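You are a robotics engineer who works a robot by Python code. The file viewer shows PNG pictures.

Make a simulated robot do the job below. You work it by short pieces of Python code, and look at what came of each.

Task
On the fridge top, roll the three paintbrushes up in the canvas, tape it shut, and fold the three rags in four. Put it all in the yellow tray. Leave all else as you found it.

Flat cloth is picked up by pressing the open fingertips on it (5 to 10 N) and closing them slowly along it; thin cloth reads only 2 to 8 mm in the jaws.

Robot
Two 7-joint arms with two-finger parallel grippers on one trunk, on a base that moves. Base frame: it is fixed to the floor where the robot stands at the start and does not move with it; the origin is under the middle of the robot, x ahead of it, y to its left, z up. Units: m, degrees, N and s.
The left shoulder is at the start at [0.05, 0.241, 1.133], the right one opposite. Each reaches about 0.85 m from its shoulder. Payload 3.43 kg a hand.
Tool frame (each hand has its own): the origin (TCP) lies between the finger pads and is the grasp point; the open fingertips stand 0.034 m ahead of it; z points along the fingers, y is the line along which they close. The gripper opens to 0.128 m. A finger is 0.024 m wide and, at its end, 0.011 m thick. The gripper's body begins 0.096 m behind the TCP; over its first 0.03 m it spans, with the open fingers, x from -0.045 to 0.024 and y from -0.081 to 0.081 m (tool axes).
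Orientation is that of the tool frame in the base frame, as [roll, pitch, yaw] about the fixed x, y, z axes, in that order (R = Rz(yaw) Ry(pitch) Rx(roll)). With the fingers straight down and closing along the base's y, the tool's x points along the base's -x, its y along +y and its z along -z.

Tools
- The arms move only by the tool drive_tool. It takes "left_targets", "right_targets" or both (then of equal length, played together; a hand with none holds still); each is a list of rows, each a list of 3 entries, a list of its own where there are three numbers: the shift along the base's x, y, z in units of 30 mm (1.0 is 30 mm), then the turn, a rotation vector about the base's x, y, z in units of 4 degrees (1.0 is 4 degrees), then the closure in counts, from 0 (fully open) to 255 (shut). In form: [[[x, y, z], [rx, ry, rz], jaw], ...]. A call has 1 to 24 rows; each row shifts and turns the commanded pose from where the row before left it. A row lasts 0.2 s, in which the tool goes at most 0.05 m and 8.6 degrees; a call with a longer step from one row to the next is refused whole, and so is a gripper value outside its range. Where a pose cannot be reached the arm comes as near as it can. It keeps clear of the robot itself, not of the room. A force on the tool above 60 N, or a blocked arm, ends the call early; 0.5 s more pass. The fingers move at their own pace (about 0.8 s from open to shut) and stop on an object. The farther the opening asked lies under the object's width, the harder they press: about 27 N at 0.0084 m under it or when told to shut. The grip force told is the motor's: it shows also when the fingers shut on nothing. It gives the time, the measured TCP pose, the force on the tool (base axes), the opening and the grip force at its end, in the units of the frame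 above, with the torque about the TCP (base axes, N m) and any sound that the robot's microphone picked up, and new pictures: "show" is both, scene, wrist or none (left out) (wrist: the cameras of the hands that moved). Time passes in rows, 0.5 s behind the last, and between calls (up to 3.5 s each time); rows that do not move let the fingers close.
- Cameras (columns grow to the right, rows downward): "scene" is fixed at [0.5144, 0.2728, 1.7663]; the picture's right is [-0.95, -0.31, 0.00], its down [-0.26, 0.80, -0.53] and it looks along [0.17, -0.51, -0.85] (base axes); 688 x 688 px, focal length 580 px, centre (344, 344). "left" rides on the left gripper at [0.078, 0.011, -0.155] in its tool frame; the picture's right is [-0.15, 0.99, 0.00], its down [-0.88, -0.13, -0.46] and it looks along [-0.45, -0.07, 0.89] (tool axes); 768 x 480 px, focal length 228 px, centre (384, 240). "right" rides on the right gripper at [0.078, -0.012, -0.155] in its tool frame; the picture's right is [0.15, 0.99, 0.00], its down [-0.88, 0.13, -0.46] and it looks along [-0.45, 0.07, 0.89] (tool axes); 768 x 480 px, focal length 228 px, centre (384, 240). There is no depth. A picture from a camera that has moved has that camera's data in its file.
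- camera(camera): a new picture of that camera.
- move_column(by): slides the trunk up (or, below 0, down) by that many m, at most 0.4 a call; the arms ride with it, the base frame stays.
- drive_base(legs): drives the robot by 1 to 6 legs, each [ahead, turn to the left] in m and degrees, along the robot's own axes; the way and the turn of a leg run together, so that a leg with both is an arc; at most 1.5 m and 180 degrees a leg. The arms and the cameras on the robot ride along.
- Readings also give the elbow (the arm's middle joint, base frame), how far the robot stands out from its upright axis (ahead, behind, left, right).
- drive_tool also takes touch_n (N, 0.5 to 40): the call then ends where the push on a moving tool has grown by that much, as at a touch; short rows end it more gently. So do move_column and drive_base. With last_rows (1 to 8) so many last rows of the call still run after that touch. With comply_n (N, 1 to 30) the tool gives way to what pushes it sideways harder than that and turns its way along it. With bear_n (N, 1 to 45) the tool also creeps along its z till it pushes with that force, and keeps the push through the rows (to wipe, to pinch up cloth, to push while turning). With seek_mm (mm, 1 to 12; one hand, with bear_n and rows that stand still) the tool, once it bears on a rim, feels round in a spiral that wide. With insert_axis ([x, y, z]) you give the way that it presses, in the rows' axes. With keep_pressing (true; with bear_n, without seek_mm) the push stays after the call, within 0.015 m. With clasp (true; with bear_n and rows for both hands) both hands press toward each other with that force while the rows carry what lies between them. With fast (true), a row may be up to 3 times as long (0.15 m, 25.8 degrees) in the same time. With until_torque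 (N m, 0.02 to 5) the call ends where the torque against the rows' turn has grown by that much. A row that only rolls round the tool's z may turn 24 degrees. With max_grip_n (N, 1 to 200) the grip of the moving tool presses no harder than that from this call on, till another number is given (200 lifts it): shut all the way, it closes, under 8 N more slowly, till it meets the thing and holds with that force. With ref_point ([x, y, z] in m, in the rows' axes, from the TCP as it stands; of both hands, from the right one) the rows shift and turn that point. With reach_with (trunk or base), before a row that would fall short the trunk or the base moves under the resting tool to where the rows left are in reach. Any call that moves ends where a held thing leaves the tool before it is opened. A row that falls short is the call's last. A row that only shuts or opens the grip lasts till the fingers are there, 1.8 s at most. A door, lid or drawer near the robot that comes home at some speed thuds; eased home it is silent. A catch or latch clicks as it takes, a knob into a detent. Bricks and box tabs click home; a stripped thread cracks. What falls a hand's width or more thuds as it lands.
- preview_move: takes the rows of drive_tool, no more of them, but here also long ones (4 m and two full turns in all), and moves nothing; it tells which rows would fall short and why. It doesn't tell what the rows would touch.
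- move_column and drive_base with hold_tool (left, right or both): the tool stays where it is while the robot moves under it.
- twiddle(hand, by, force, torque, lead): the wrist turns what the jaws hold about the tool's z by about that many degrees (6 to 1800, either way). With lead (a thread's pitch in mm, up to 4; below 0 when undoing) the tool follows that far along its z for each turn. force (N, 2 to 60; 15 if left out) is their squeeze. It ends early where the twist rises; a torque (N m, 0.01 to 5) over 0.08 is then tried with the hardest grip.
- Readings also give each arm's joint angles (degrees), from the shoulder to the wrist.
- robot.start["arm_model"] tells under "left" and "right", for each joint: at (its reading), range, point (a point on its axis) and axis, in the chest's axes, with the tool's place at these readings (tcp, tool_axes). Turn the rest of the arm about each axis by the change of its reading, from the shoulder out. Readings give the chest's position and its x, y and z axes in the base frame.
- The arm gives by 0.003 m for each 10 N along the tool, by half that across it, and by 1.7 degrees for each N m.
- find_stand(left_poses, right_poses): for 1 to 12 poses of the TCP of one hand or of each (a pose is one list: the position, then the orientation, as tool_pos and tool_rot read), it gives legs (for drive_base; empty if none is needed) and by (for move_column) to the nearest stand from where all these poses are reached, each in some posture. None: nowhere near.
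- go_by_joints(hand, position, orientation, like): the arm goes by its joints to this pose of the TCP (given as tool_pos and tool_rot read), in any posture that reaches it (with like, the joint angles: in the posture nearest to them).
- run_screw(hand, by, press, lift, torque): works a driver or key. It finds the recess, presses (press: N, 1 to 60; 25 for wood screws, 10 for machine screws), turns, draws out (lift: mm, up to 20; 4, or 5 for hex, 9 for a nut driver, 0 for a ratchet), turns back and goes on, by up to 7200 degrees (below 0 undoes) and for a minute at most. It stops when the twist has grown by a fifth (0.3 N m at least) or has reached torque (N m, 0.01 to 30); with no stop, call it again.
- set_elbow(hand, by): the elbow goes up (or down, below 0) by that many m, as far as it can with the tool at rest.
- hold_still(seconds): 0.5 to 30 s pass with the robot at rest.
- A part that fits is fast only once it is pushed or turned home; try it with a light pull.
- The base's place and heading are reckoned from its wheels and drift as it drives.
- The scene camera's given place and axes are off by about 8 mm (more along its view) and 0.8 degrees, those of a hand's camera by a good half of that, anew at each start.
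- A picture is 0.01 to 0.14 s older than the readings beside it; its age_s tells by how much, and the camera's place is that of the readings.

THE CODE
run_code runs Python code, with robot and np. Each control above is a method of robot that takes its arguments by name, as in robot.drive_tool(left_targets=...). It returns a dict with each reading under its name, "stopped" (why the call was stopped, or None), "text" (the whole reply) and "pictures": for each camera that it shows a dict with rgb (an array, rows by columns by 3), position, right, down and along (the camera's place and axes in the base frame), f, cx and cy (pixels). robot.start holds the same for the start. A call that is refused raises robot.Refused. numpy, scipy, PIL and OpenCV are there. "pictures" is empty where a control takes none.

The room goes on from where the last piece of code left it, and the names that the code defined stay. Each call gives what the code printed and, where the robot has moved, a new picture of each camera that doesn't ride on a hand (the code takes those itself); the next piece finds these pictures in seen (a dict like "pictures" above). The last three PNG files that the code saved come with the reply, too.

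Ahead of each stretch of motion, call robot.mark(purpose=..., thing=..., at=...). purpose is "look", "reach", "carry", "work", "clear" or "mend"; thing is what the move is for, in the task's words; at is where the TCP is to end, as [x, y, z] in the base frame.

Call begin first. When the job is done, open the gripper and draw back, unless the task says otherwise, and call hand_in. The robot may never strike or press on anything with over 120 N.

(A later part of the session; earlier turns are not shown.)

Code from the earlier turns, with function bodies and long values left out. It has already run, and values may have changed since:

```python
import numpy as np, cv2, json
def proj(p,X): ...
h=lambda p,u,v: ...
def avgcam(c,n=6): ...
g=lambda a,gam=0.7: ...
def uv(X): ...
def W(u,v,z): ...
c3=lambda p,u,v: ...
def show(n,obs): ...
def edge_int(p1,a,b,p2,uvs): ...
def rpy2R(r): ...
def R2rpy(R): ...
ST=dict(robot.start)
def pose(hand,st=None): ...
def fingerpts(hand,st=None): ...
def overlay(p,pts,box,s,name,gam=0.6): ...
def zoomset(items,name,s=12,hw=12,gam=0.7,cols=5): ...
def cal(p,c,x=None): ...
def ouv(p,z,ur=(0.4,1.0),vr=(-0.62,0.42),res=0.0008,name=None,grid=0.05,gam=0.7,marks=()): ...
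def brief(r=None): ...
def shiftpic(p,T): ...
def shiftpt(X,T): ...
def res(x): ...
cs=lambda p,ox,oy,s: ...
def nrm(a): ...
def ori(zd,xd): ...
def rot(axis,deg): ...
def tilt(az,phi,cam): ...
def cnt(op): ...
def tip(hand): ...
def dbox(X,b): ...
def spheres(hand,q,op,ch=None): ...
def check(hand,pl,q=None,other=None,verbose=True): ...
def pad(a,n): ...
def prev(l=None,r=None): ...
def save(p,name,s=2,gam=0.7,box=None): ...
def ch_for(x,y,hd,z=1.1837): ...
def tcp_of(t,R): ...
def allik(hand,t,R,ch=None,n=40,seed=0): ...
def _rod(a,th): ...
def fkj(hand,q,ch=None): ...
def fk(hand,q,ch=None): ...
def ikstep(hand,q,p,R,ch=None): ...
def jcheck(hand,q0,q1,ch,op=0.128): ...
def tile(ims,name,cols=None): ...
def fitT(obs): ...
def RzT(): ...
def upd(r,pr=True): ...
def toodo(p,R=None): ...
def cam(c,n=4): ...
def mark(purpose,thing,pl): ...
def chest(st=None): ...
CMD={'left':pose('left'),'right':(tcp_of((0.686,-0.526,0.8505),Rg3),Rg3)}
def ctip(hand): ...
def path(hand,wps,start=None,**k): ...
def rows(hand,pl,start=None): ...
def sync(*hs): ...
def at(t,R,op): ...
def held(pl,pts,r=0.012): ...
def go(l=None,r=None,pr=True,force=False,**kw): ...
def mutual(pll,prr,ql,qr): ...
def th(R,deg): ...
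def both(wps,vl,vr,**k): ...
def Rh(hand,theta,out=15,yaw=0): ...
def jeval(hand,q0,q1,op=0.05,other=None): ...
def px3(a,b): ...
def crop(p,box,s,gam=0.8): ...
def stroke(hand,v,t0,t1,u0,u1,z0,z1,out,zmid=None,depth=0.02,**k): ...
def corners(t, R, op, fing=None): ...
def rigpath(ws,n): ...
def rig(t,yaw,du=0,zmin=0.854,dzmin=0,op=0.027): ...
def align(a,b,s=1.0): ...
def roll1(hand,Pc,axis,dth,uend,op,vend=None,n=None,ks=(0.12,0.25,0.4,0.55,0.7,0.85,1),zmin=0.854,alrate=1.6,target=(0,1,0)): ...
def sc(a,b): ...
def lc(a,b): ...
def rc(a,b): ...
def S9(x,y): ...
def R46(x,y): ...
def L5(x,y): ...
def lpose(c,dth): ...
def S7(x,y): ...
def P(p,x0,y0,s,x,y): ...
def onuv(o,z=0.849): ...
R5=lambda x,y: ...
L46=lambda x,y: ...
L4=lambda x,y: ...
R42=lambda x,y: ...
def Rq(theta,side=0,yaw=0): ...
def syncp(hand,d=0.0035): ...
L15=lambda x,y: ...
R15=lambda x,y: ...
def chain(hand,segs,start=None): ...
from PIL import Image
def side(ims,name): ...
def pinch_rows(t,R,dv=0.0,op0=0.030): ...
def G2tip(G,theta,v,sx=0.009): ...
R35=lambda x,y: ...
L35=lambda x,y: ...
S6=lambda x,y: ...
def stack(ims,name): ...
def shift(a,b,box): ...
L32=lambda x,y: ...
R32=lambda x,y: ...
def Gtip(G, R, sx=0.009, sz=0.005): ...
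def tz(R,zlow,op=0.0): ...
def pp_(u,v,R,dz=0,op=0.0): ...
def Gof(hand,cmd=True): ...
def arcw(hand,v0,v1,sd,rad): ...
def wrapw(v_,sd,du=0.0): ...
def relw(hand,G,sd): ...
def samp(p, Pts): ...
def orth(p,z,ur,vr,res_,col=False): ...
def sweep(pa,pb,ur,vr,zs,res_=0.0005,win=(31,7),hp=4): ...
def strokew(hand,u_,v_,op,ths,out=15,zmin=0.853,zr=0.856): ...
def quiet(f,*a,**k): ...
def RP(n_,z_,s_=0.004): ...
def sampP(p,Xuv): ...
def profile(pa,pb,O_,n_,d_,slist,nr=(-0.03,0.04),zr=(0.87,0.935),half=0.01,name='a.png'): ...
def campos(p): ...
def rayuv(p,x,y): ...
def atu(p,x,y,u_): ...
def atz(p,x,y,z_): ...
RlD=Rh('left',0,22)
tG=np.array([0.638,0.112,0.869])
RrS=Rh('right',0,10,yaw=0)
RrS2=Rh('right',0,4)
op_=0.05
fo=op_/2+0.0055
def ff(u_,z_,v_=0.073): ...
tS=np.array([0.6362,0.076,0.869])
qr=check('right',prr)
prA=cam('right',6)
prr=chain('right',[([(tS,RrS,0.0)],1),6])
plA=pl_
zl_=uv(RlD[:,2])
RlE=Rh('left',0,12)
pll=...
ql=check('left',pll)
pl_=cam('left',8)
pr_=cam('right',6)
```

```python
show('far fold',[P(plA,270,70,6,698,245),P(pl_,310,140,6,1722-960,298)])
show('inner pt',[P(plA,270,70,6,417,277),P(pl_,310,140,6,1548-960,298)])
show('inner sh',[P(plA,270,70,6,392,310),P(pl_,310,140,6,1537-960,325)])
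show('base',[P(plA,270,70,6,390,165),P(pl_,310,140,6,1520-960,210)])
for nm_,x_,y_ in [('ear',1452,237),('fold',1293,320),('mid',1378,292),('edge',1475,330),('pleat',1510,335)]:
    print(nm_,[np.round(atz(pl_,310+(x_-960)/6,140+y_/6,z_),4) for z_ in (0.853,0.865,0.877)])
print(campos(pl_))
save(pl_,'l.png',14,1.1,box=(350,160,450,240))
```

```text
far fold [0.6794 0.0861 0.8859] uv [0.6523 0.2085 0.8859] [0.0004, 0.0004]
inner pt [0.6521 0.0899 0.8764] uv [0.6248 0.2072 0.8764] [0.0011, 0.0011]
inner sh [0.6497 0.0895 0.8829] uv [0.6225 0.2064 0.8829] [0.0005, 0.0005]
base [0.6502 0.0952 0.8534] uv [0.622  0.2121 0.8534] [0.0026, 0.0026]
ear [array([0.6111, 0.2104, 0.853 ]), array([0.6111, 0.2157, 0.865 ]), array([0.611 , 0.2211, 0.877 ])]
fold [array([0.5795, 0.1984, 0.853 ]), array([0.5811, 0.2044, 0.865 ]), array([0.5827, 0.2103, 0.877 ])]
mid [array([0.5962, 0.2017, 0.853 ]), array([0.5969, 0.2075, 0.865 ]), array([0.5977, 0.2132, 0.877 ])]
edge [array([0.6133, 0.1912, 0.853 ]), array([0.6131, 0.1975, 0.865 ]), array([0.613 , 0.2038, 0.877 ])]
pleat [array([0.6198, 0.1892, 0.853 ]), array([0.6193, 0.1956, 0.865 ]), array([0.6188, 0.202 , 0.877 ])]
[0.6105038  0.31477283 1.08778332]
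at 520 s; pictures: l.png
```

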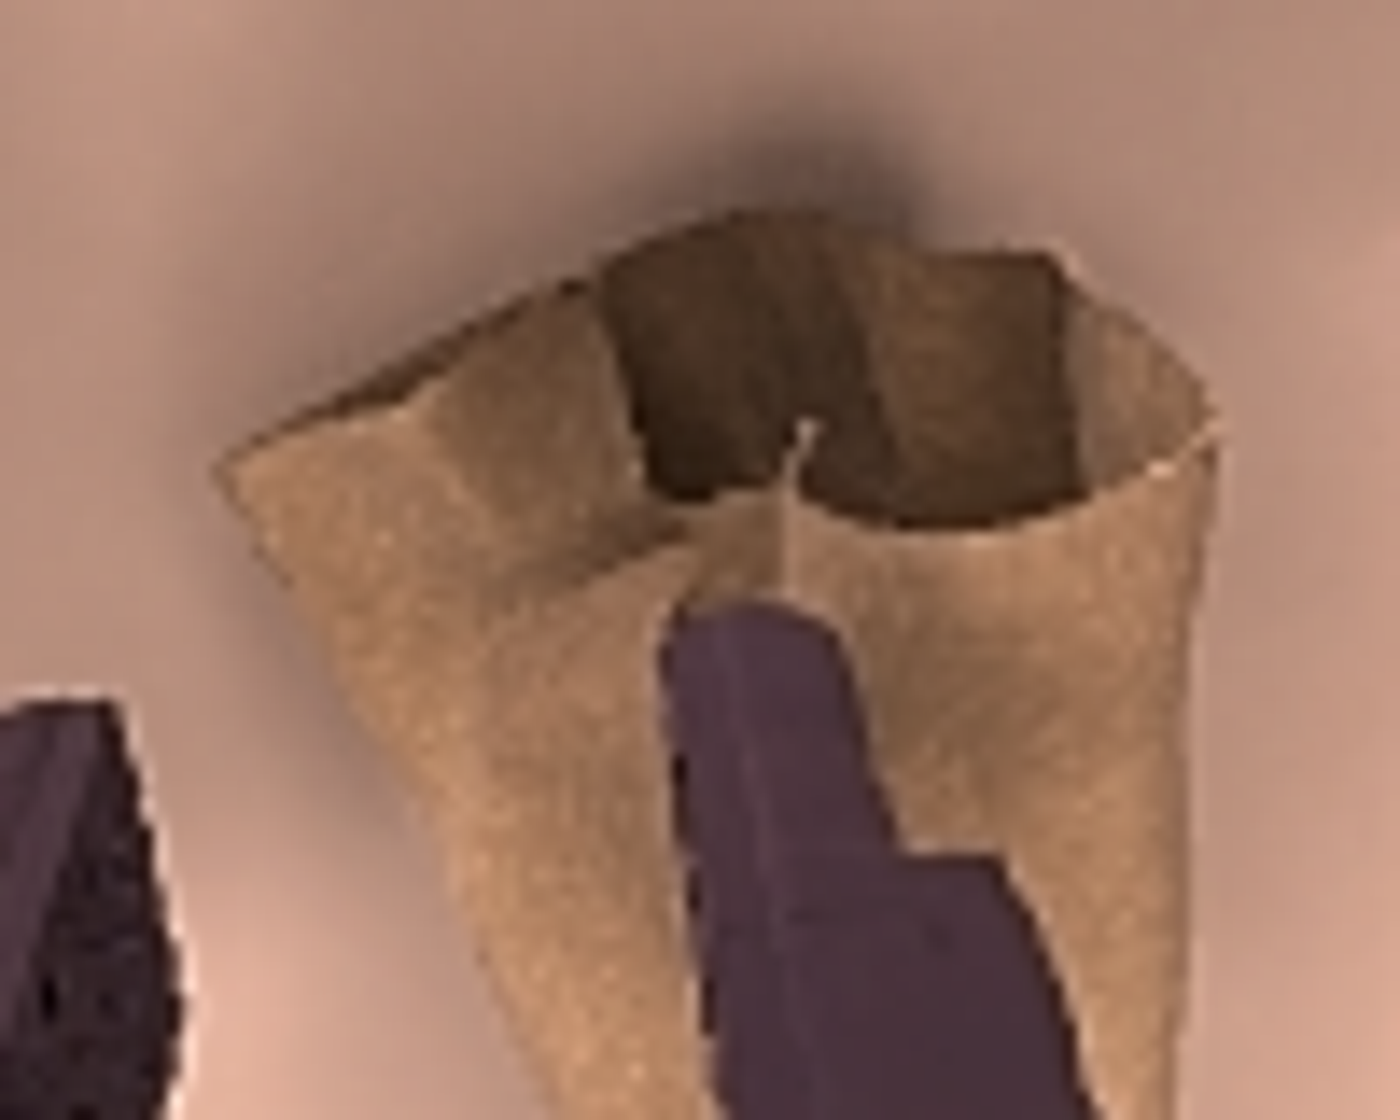

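```python
plB=pl_
RlF=Rq(22,-14)
pll=path('left',[(np.array([0.590,0.202,0.912]),Rh('left',10,14,yaw=45),0.03),(np.array([0.588,0.200,0.900]),RlF,0.028)],n=13)
ql=check('left',pll); prr=[CMD['right']+(0,)]*len(ql); qr,_=quiet(check,'right',prr); mutual(pll,prr,ql,qr)
mark('mend','canvas',pll)
r=go(l=pll)
pl_=cam('left',8); ps=cam('scene',8)
side([crop(pl_,(320,160,440,260),9,1.1),crop(ps,(285,490,355,570),11,1.0)],'a.png')
```

```text
left 13 rows err 0.0001 q_end [109, 51, -121, 120, 77, -49, 67] elb [0.34 0.51 1.24] wrist [0.49 0.27 1.14]
   near: {}
   mutual (0.084, 'body', 'body', 7)
left tip [0.5849 0.2004 0.9007] z [ 0.36 -0.24 -0.9 ] x [-0.93 -0.   -0.37] open 0.0281 g 0.0 F [-0.2  0.5  2.4] elb [0.34 0.51 1.25] q [111, 51, -122, 121, 78, -48, 68]
right tip [0.6359 0.0757 0.8697] z [-0.    0.17 -0.99] x [-0.   -0.99 -0.17] open 0.0268 g 10.4 F [-0.1  0.2  2.6] elb [ 0.49 -0.23  1.19] q [93, 9, -103, 71, 102, -70, -27]
t 523.2 chest [ 0.1192 -0.0016  1.1813]
  > left joints allow a turn about the tool's z of: [240.0, -100.0]
  > stops so far: 1
at 523 s; pictures: scene, a.png
```

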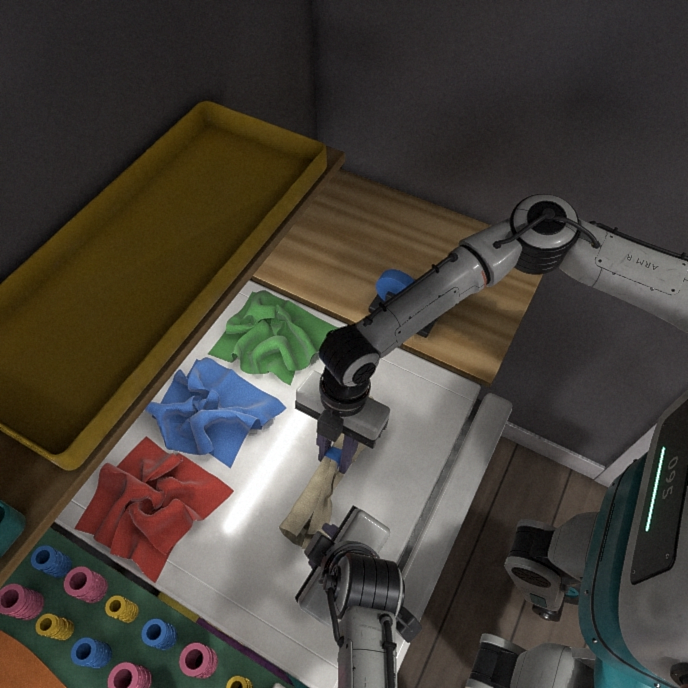

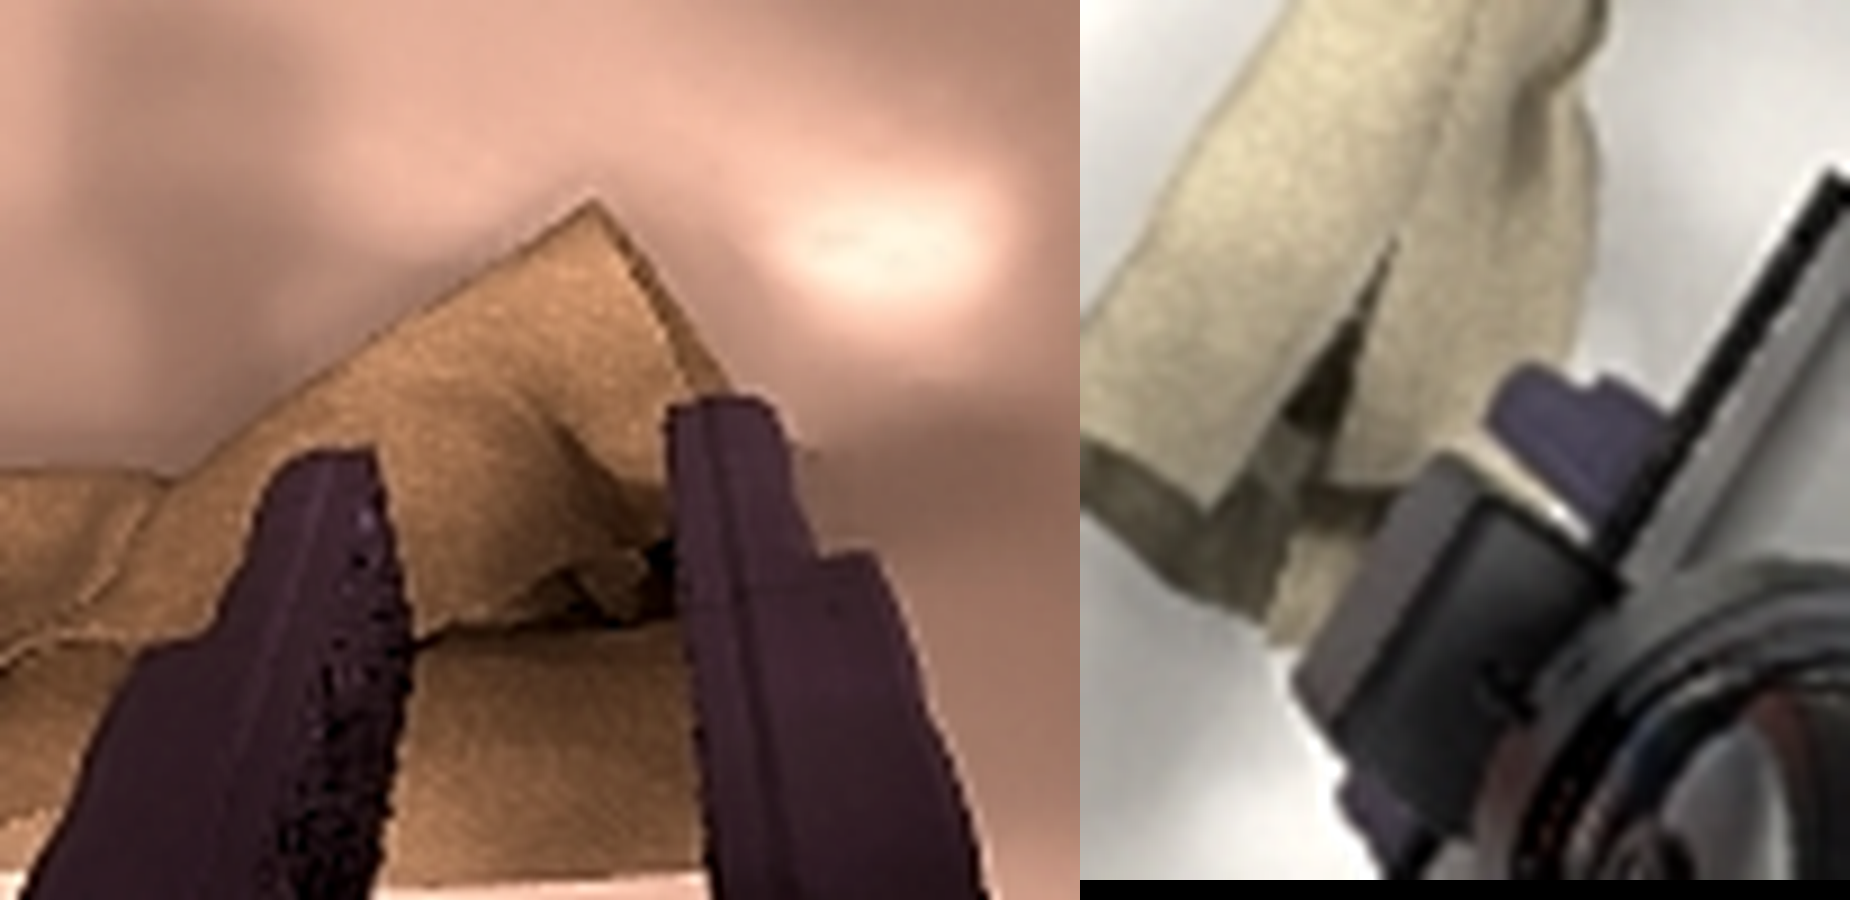

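```python
print(campos(pl_))
show('fold',[P(pl_,320,160,9,595,203),P(plB,350,160,14,215,465)])
show('pleat0',[P(pl_,320,160,9,530,405),P(plB,350,160,14,490,610)])
show('pleat1',[P(pl_,320,160,9,575,565),P(plB,350,160,14,690,540)])
show('pleat1 s',[P(pl_,320,160,9,575,565),P(ps,285,490,11,1330-1080,485)])
show('edge meet',[P(pl_,320,160,9,420,645),P(ps,285,490,11,1365-1080,330)])
show('valley',[P(pl_,320,160,9,660,540),P(plB,350,160,14,655,495)])
ims_=[]
for z_ in [0.856,0.866]:
    ims_.append(side([ouv(p_,z_,(0.57,0.66),(0.14,0.23),0.0002,None,0.01,1.1) for p_ in (plB,pl_,ps)],'t%d.png'%len(ims_)))
stack([Image.open('t0.png'),Image.open('t1.png')],'a.png')
```

```text
[0.44501875 0.26145708 1.04445437]
fold [0.6056 0.0902 0.8531] uv [0.579  0.1991 0.8531] [0.0002, 0.0002]
pleat0 [0.6239 0.0758 0.8632] uv [0.5996 0.1882 0.8632] [0.0003, 0.0003]
pleat1 [0.6412 0.0786 0.8725] uv [0.6161 0.1941 0.8725] [0.0029, 0.0029]
pleat1 s [0.6382 0.0808 0.8779] uv [0.6128 0.1957 0.8779] [0.0025, 0.0025]
edge meet [0.6395 0.0614 0.8861] uv [0.6176 0.1769 0.8861] [0.0029, 0.0029]
valley [0.6401 0.0873 0.8734] uv [0.6135 0.2025 0.8734] [0.0004, 0.0004]
at 523 s; pictures: t0.png, t1.png, a.png
```

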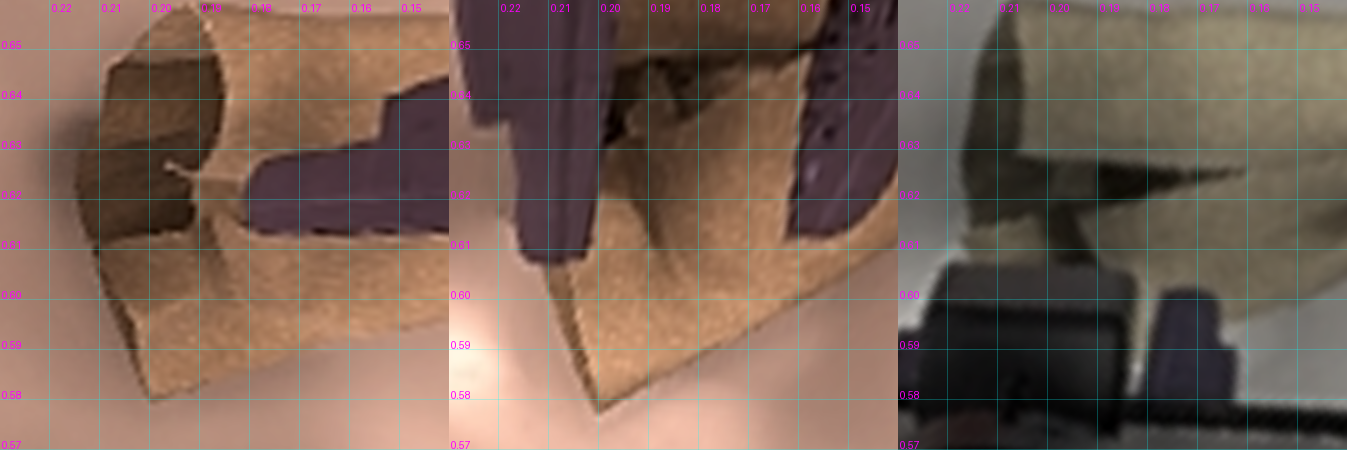

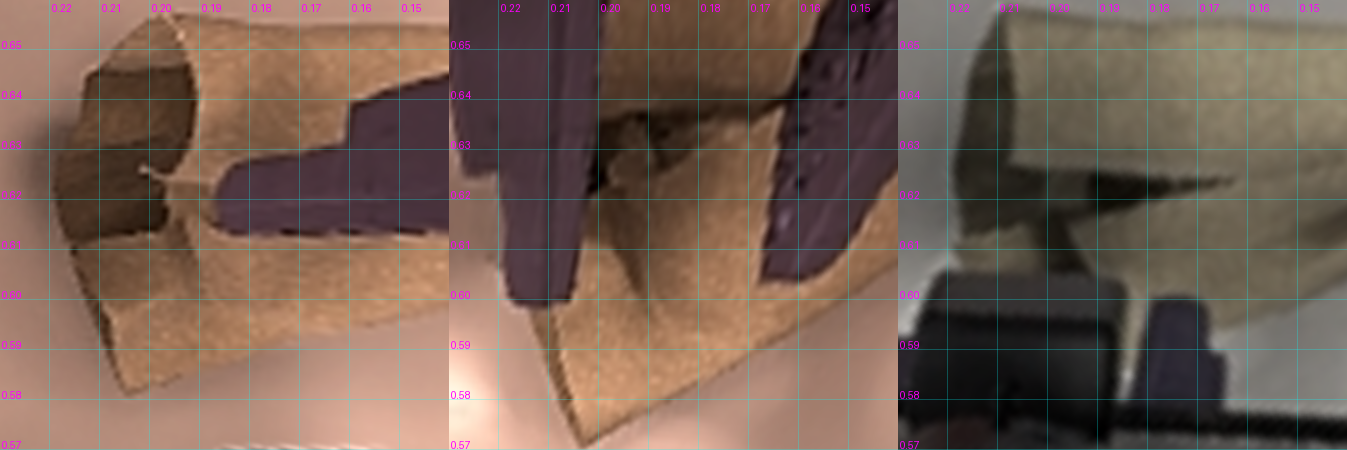

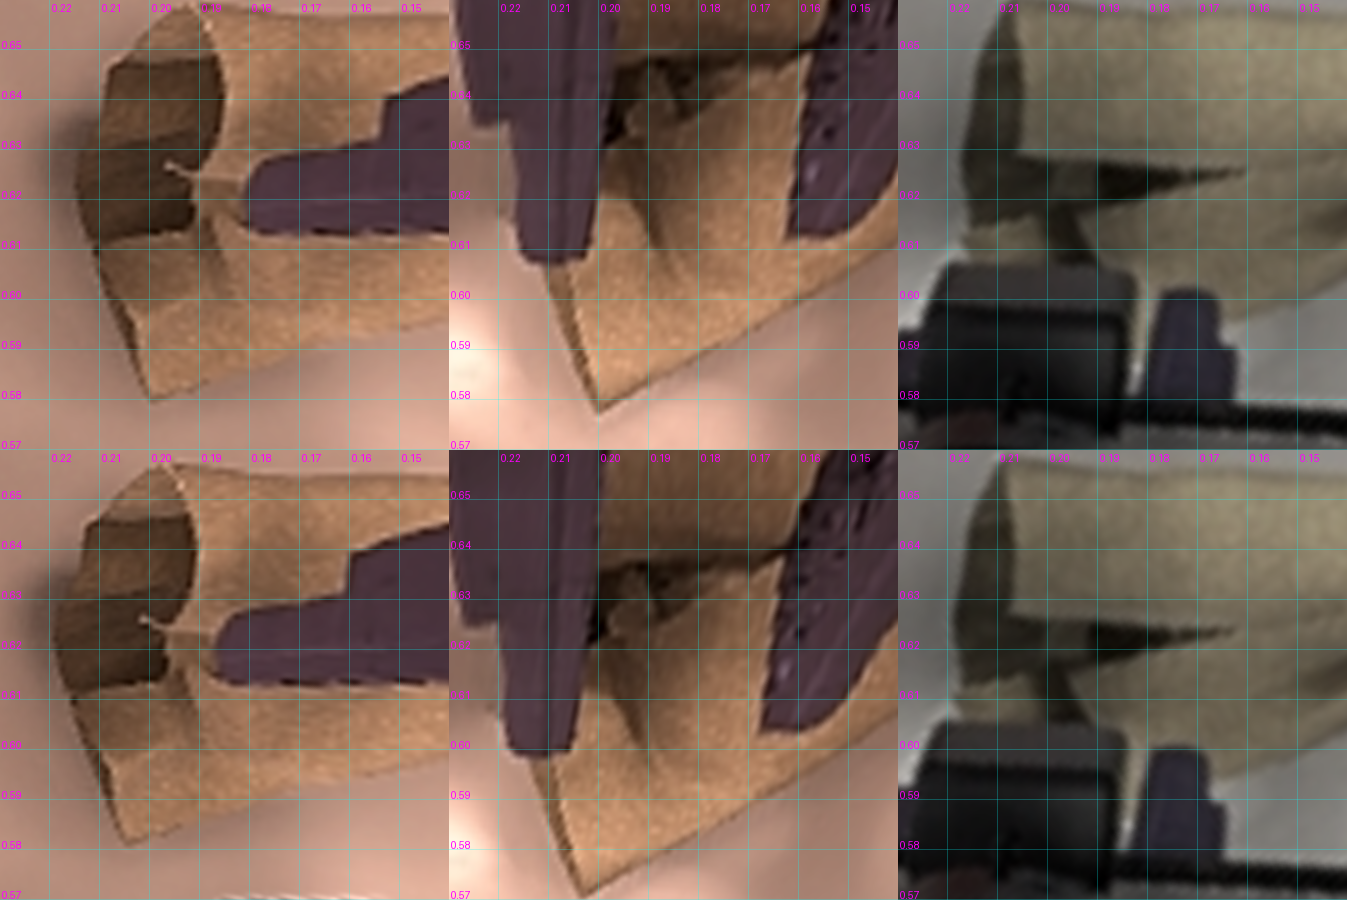

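```python
RlE=Rh('left',-4,8)
pll=chain('left',[([(np.array([0.592,0.206,0.905]),Rh('left',8,11,yaw=45),0.024),(np.array([0.6015,0.210,0.897]),RlE,0.022)],13),
   ([(np.array([0.6015,0.208,0.883]),RlE,0.022),(np.array([0.6085,0.208,0.881]),RlE,0.022),(np.array([0.6085,0.207,0.8635]),RlE,0.022)],9)])
ql=check('left',pll)
mark('mend','canvas',pll)
r=go(l=pll)
plA=cam('left',8)
save(plA,'a.png',10,1.1,box=(330,170,450,260))
```

```text
left 22 rows err 0.0002 q_end [101, 33, -117, 85, 111, -68, -48] elb [0.41 0.43 1.23] wrist [0.63 0.24 1.13]
   near: {'roll': (0.034, 'fing', 21)}
left tip [0.6056 0.2079 0.864 ] z [-0.07 -0.13 -0.99] x [-0.02  0.99 -0.13] open 0.0211 g 0.1 F [-0.4  0.5  3.3] elb [0.41 0.43 1.22] q [100, 33, -115, 86, 109, -69, -47]
right tip [0.6359 0.0759 0.8697] z [-0.    0.17 -0.99] x [-0.   -0.99 -0.17] open 0.0268 g 9.9 F [-0.2  0.1  2.8] elb [ 0.49 -0.23  1.19] q [93, 9, -103, 71, 102, -70, -27]
t 527.8 chest [ 0.1193 -0.0015  1.1826]
  > left joints allow a turn about the tool's z of: [120.0, -230.0]
  > stops so far: 1
at 528 s; pictures: scene, a.png
```

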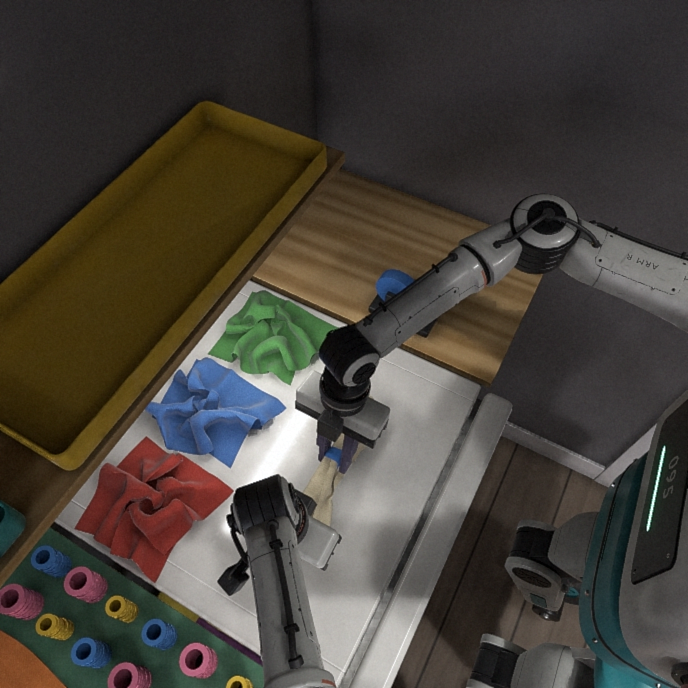

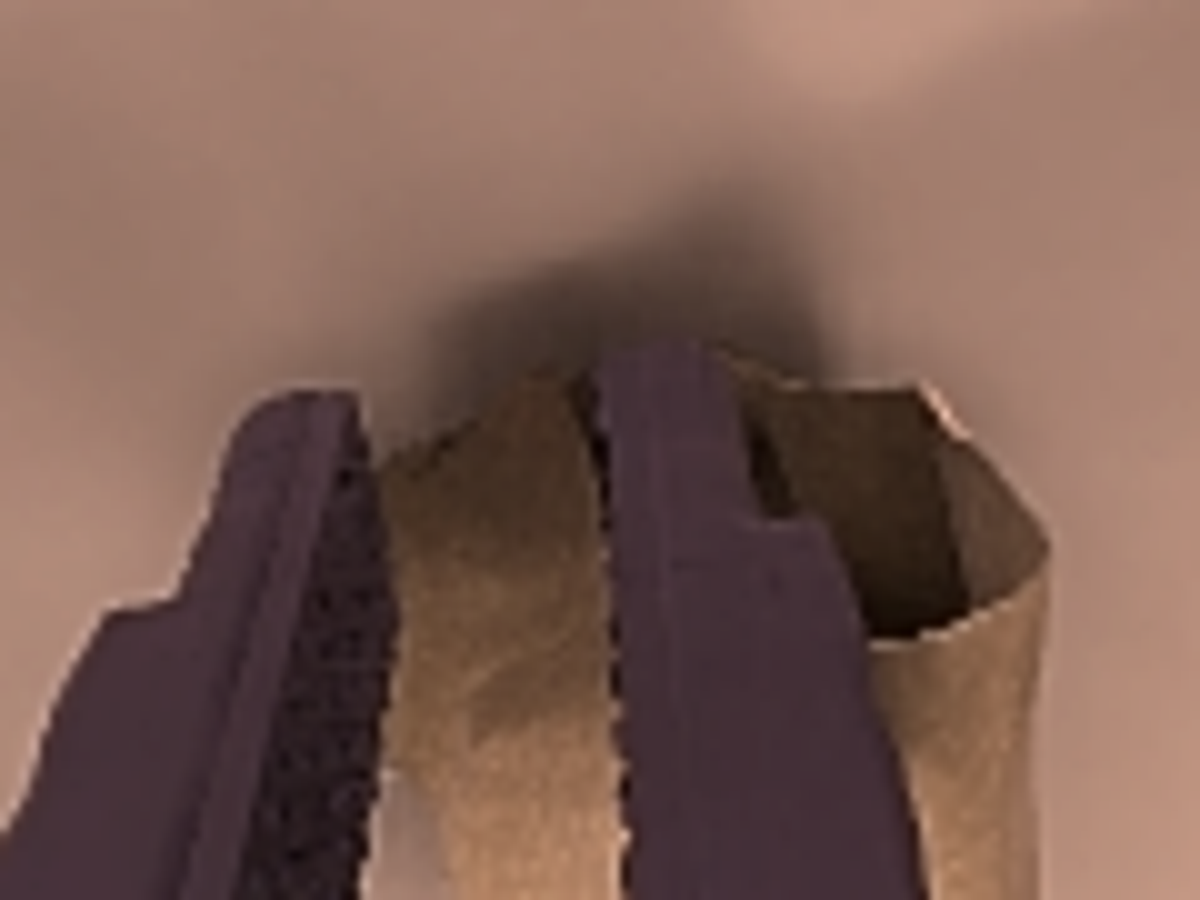

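```python
tP=np.array([0.6095,0.207,0.8595])
pll=chain('left',[([(tP,RlE,0.021)],2),([(tP,RlE,0.0)],1),3])
r=go(l=pll)
plA=cam('left',6)
if 0.001<ST['left_opening']<0.008:
    pll=path('left',[(np.array([0.606,0.207,0.880]),RlE,0),(np.array([0.615,0.207,0.903]),RlE,0)],n=6)
    r=go(l=pll)
pl_=cam('left',6)
side([crop(plA,(330,170,450,260),8,1.1),crop(pl_,(330,170,450,260),8,1.1)],'a.png')
```

```text
left tip [0.6068 0.2074 0.8603] z [-0.06 -0.13 -0.99] x [-0.01  0.99 -0.13] open 0.0003 g 0.0 F [-0.   0.1  0.6] elb [0.41 0.43 1.22] q [100, 33, -115, 86, 109, -68, -47]
right tip [0.6359 0.0759 0.8698] z [-0.    0.17 -0.99] x [-0.   -0.99 -0.17] open 0.0268 g 10.5 F [-0.2  0.1  2.7] elb [ 0.49 -0.23  1.19] q [93, 9, -103, 71, 102, -70, -27]
t 530.2 chest [ 0.1192 -0.0015  1.1827]
  > left joints allow a turn about the tool's z of: [120.0, -230.0]
  > stops so far: 1
at 530 s; pictures: scene, a.png
```

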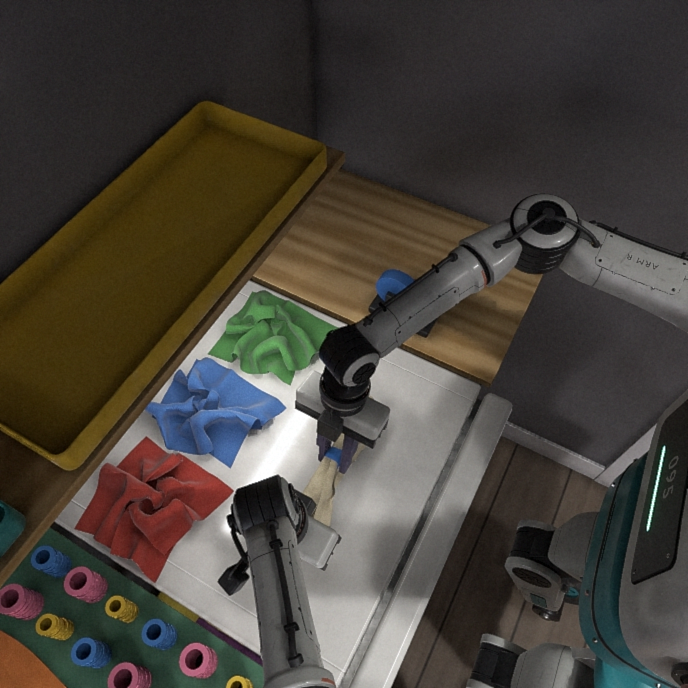

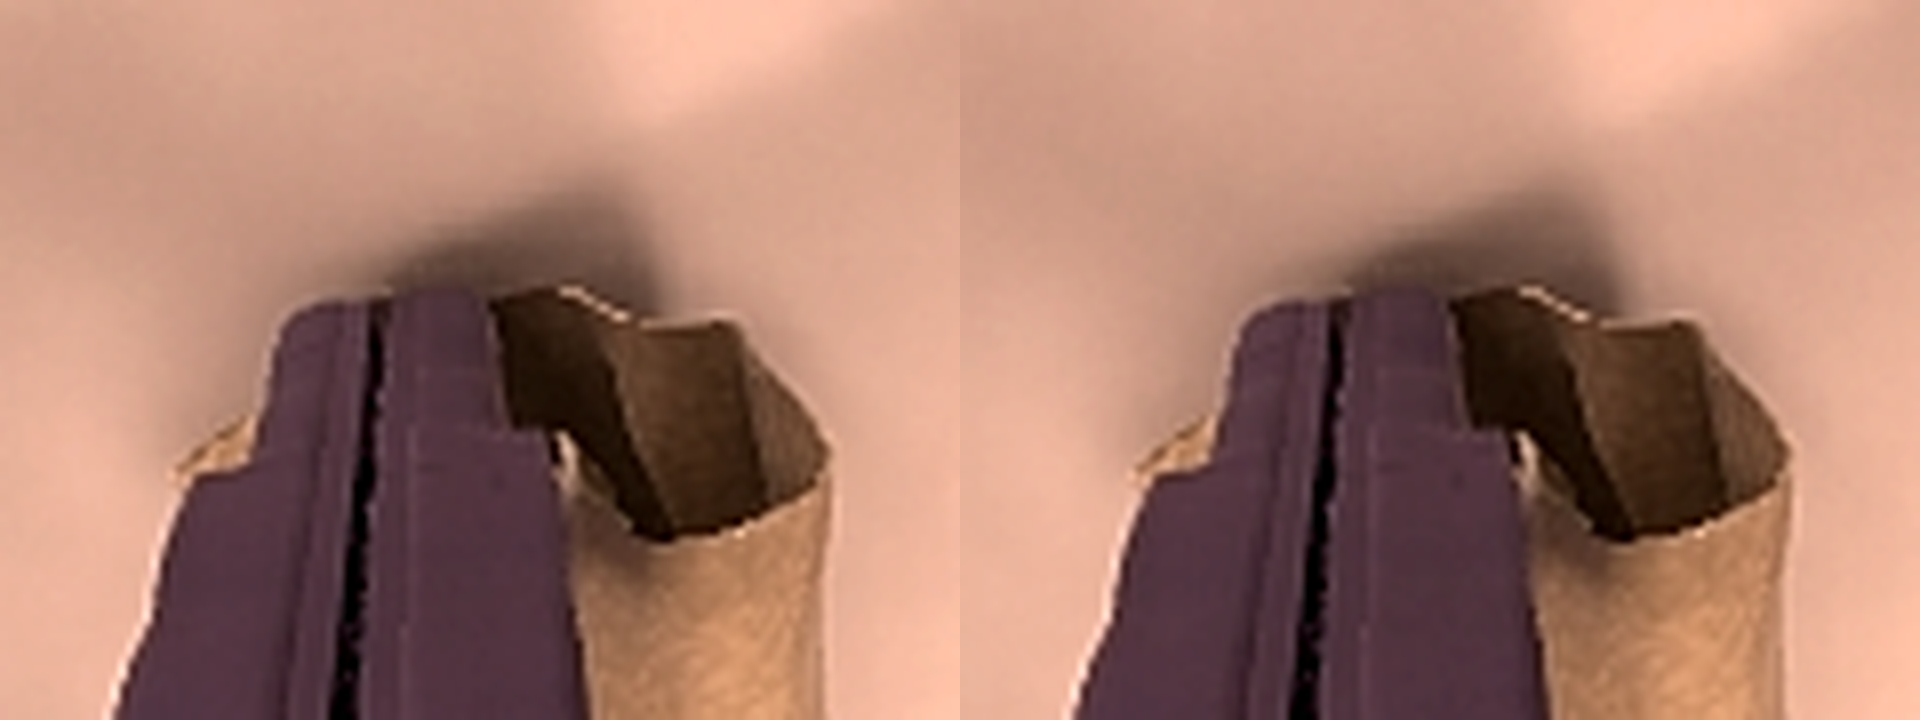

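```python
pll=path('left',[(np.array([0.606,0.207,0.882]),RlE,0)],n=4)
r=go(l=pll)
pl_=cam('left',6)
save(pl_,'a.png',10,1.1,box=(330,160,450,260))
```

```text
left tip [0.6036 0.2071 0.8833] z [-0.06 -0.13 -0.99] x [-0.01  0.99 -0.13] open 0.0003 g 0.1 F [-0.2  0.2 -1.8] elb [0.41 0.44 1.24] q [103, 34, -115, 87, 111, -70, -46]
right tip [0.6358 0.0758 0.8698] z [-0.    0.17 -0.99] x [-0.   -0.99 -0.17] open 0.0268 g 11.0 F [-0.2  0.1  2.8] elb [ 0.49 -0.23  1.19] q [93, 9, -103, 71, 102, -70, -27]
t 531.3 chest [ 0.1191 -0.0016  1.1825]
  > left joints allow a turn about the tool's z of: [120.0, -230.0]
  > stops so far: 1
at 531 s; pictures: scene, a.png
```

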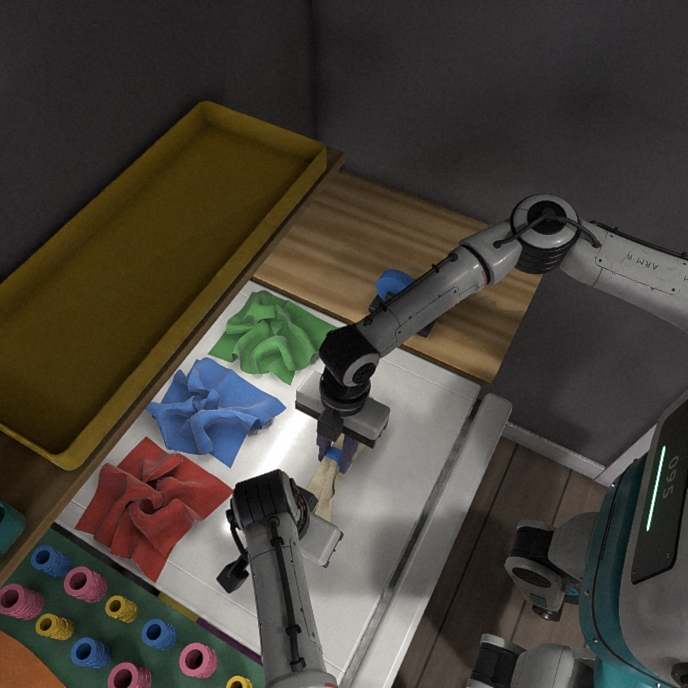

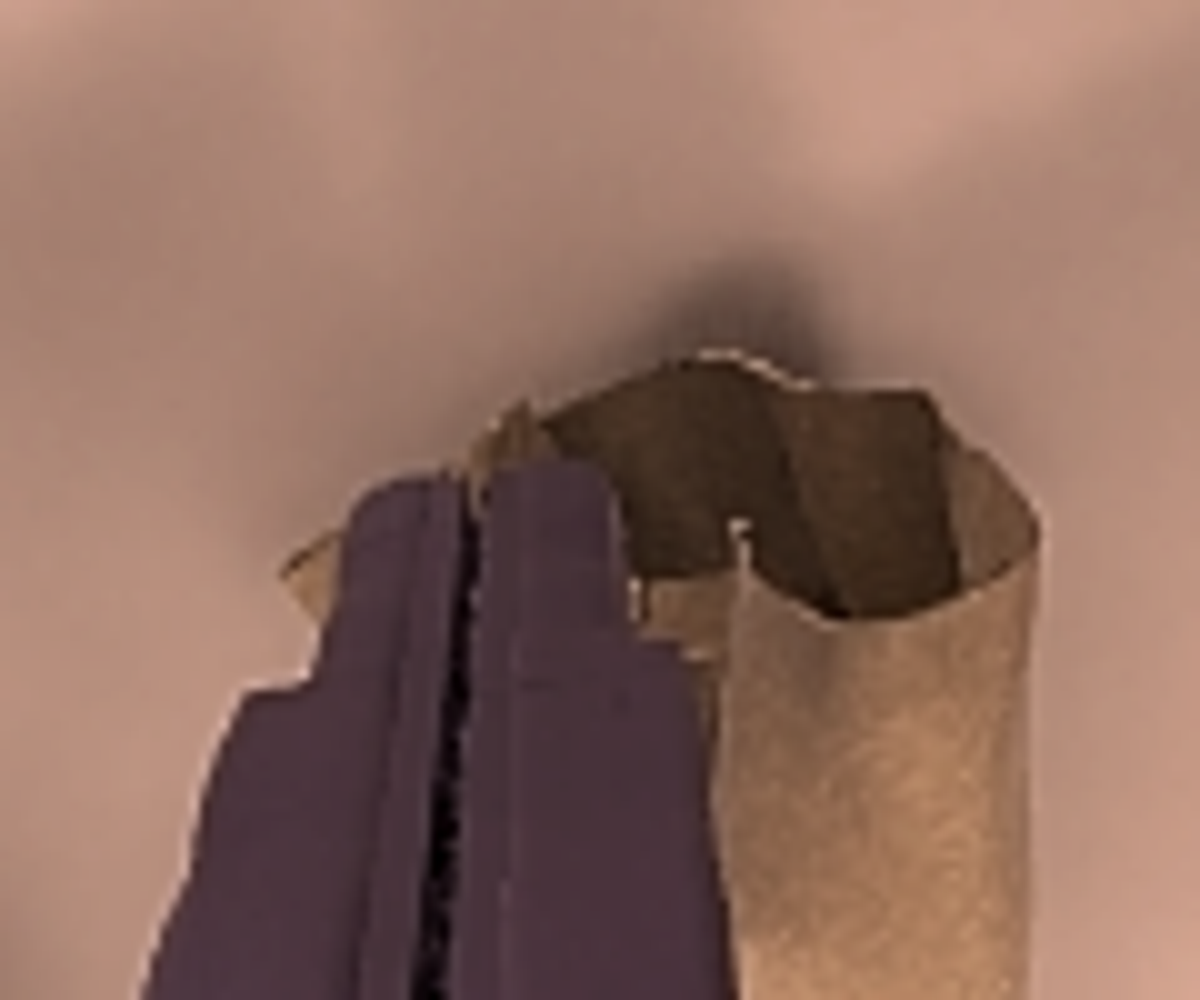

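```python
RlE=Rh('left',-10,6)
pll=path('left',[(np.array([0.605,0.216,0.884]),Rh('left',-7,7),0.015),(np.array([0.609,0.228,0.872]),RlE,0.03)],n=5)
check('left',pll)
r=go(l=pll)
pl_=cam('left',8)
save(pl_,'a.png',10,1.1,box=(330,180,450,280))
print(campos(pl_))
```

```text
left 5 rows err 0.0001 q_end [100, 30, -115, 76, 115, -77, -54] elb [0.42 0.42 1.22] wrist [0.66 0.26 1.14]
   near: {'roll': (0.042, 'fing', 4)}
left tip [0.6062 0.2285 0.8733] z [-0.17 -0.1  -0.98] x [-0.02  1.   -0.1 ] open 0.0304 g 0.1 F [ 0.2 -0.7  2.1] elb [0.42 0.42 1.22] q [100, 31, -115, 78, 114, -77, -53]
right tip [0.6359 0.0759 0.8698] z [-0.    0.17 -0.99] x [-0.   -0.99 -0.17] open 0.0268 g 10.9 F [-0.6 -0.1  2.4] elb [ 0.49 -0.23  1.19] q [93, 9, -103, 71, 102, -70, -27]
t 532.6 chest [ 0.1193 -0.0015  1.1825]
  > left joints allow a turn about the tool's z of: [120.0, -230.0]
  > stops so far: 1
[0.6527675  0.32354765 1.05374196]
at 533 s; pictures: scene, a.png
```

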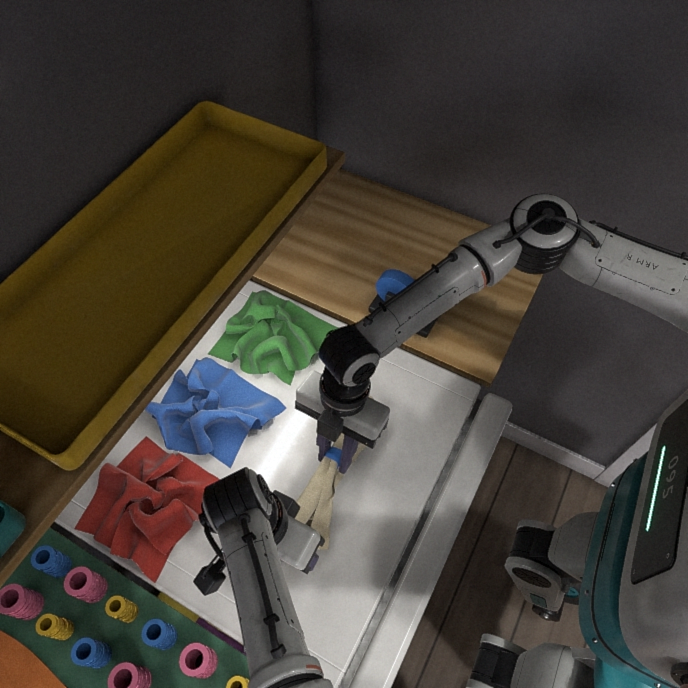

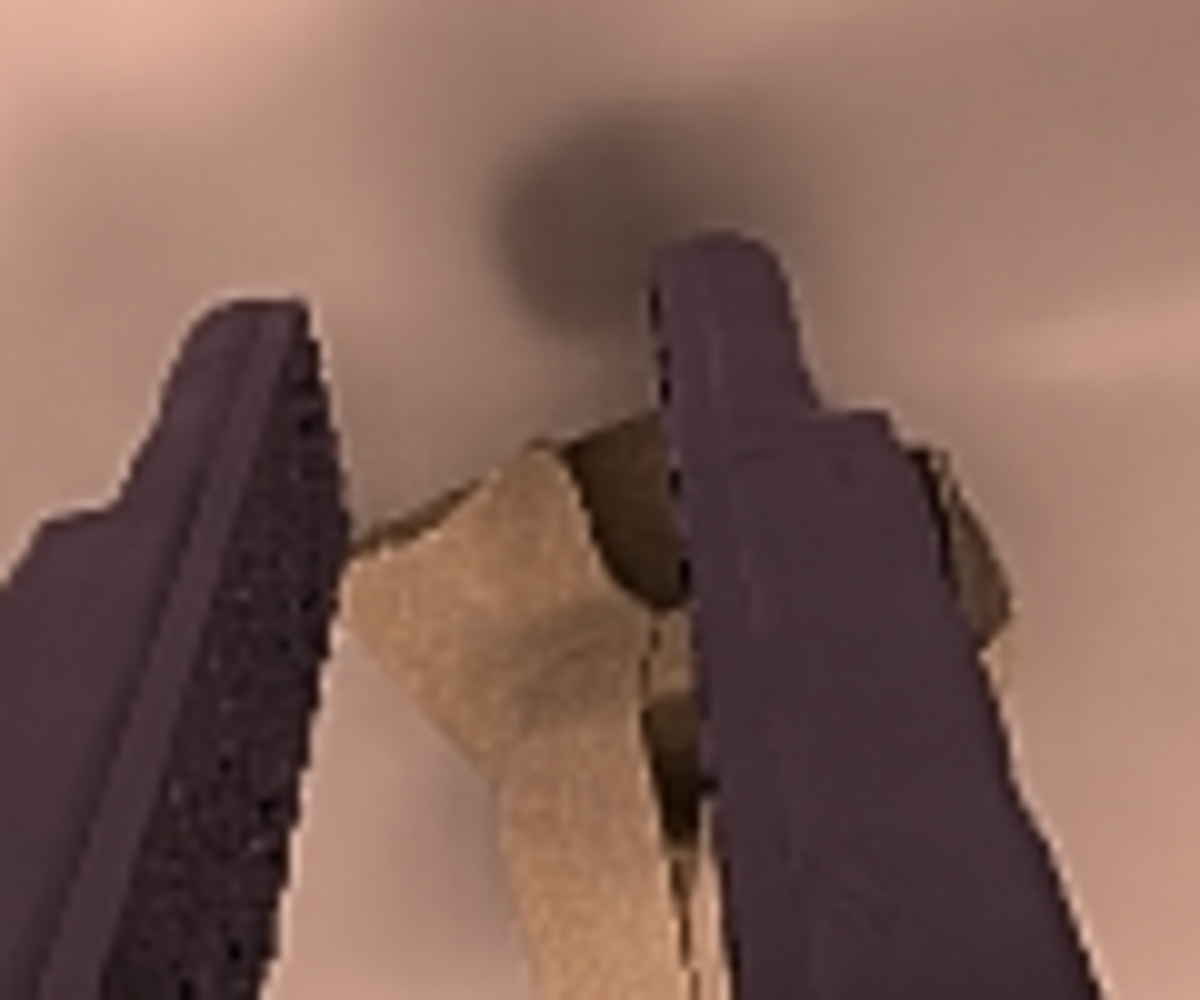

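```python
for nm_,x_,y_ in [('ear',535,445),('edge',590,530),('pleat',655,610),('edge2',643,720),('fold',345,565),('side',470,495)]:
    print(nm_,[np.round(atz(pl_,330+x_/10,180+y_/10,z_),4) for z_ in (0.855,0.865,0.875)])
ps=cam('scene',8)
ouv(ps,0.866,(0.57,0.66),(0.14,0.23),0.0001,'a.png',0.01,1.1)
t_,R__=tip('left'); print(np.round(corners(t_,R__,0.0304),4))
```

```text
ear [array([0.6038, 0.212 , 0.855 ]), array([0.6063, 0.2177, 0.865 ]), array([0.6088, 0.2233, 0.875 ])]
edge [array([0.6082, 0.2016, 0.855 ]), array([0.6104, 0.2078, 0.865 ]), array([0.6127, 0.2139, 0.875 ])]
pleat [array([0.6138, 0.1914, 0.855 ]), array([0.6158, 0.198 , 0.865 ]), array([0.6177, 0.2047, 0.875 ])]
edge2 [array([0.6108, 0.177 , 0.855 ]), array([0.6129, 0.1843, 0.865 ]), array([0.615 , 0.1917, 0.875 ])]
fold [array([0.581 , 0.1984, 0.855 ]), array([0.5846, 0.2047, 0.865 ]), array([0.5882, 0.211 , 0.875 ])]
side [array([0.5961, 0.2065, 0.855 ]), array([0.5989, 0.2124, 0.865 ]), array([0.6018, 0.2182, 0.875 ])]
[[0.5915 0.2165 0.877 ]
 [0.5806 0.2165 0.8789]
 [0.5792 0.2191 0.9054]
 [0.591  0.2404 0.8747]
 [0.5802 0.2404 0.8766]
 [0.5787 0.243  0.9031]
 [0.6214 0.2166 0.8718]
 [0.6323 0.2166 0.87  ]
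 [0.6426 0.2192 0.8944]
 [0.621  0.2405 0.8695]
 [0.6318 0.2405 0.8676]
 [0.6422 0.2431 0.8921]]
at 533 s; pictures: a.png
```

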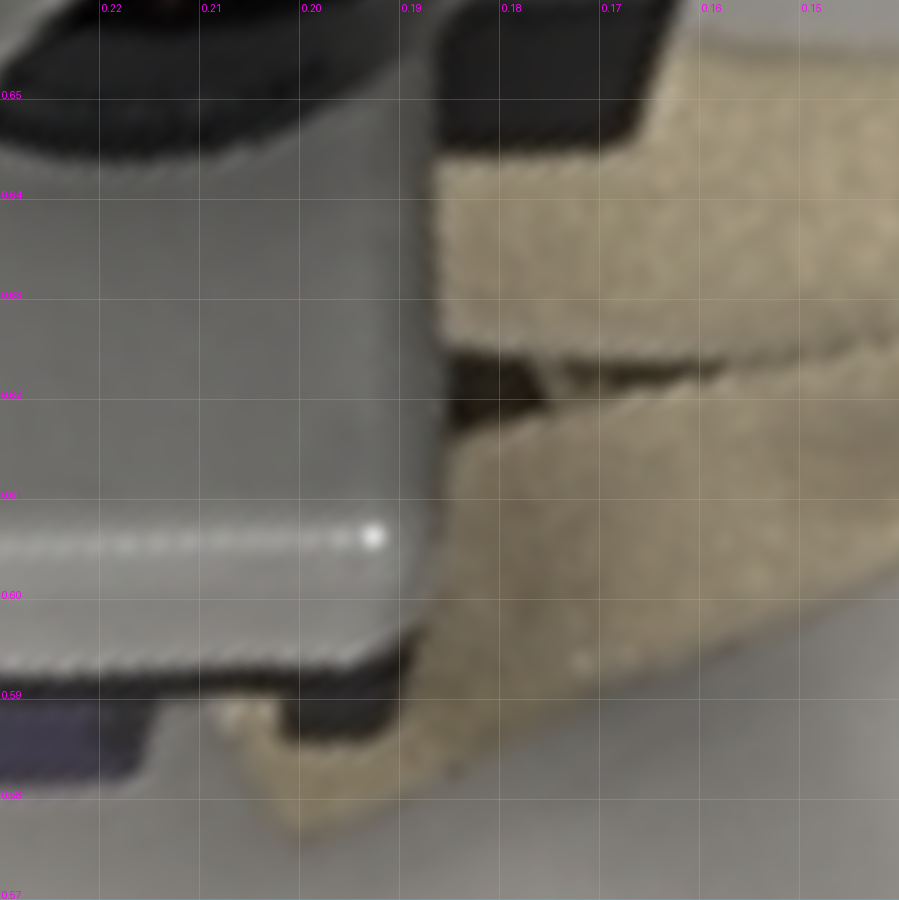

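```python
tP=np.array([0.6075,0.209,0.858])
pll=chain('left',[([(np.array([0.6085,0.231,0.860]),RlE,0.03),(np.array([0.6075,0.222,0.858]),RlE,0.03),(tP,RlE,0.03)],7)])
r=go(l=pll); plA=cam('left',6)
pll=chain('left',[([(tP+np.array([-0.002,0,0]),RlE,0.018)],2),([(tP+np.array([-0.002,0,-0.001]),RlE,0.0)],1),3])
r=go(l=pll); pl_=cam('left',6)
side([crop(plA,(330,170,450,260),8,1.1),crop(pl_,(330,170,450,260),8,1.1)],'a.png')
```

```text
left tip [0.605  0.2098 0.8586] z [-0.17 -0.1  -0.98] x [-0.02  1.   -0.1 ] open 0.0304 g 0.1 F [-1.1  1.4 -0.1] elb [0.42 0.41 1.22] q [99, 28, -116, 77, 114, -75, -51]
right tip [0.636  0.0759 0.8697] z [-0.    0.17 -0.99] x [-0.   -0.99 -0.17] open 0.0268 g 10.4 F [-1.   0.   2.9] elb [ 0.49 -0.23  1.19] q [93, 9, -104, 71, 102, -70, -27]
t 534.4 chest [ 0.1192 -0.0015  1.1828]
  > left joints allow a turn about the tool's z of: [120.0, -230.0]
  > stops so far: 1
left tip [0.6028 0.21   0.8574] z [-0.17 -0.1  -0.98] x [-0.02  1.   -0.1 ] open 0.0018 g 2.1 F [-0.6  0.9  0.2] elb [0.42 0.41 1.22] q [99, 29, -116, 78, 114, -74, -50]
right tip [0.6359 0.0759 0.8698] z [-0.    0.17 -0.99] x [-0.   -0.99 -0.17] open 0.0268 g 11.0 F [-0.9  0.   2.7] elb [ 0.49 -0.23  1.19] q [93, 9, -104, 71, 102, -70, -27]
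t 535.7 chest [ 0.1192 -0.0015  1.1828]
  > left joints allow a turn about the tool's z of: [120.0, -230.0]
  > stops so far: 1
at 536 s; pictures: scene, a.png
```

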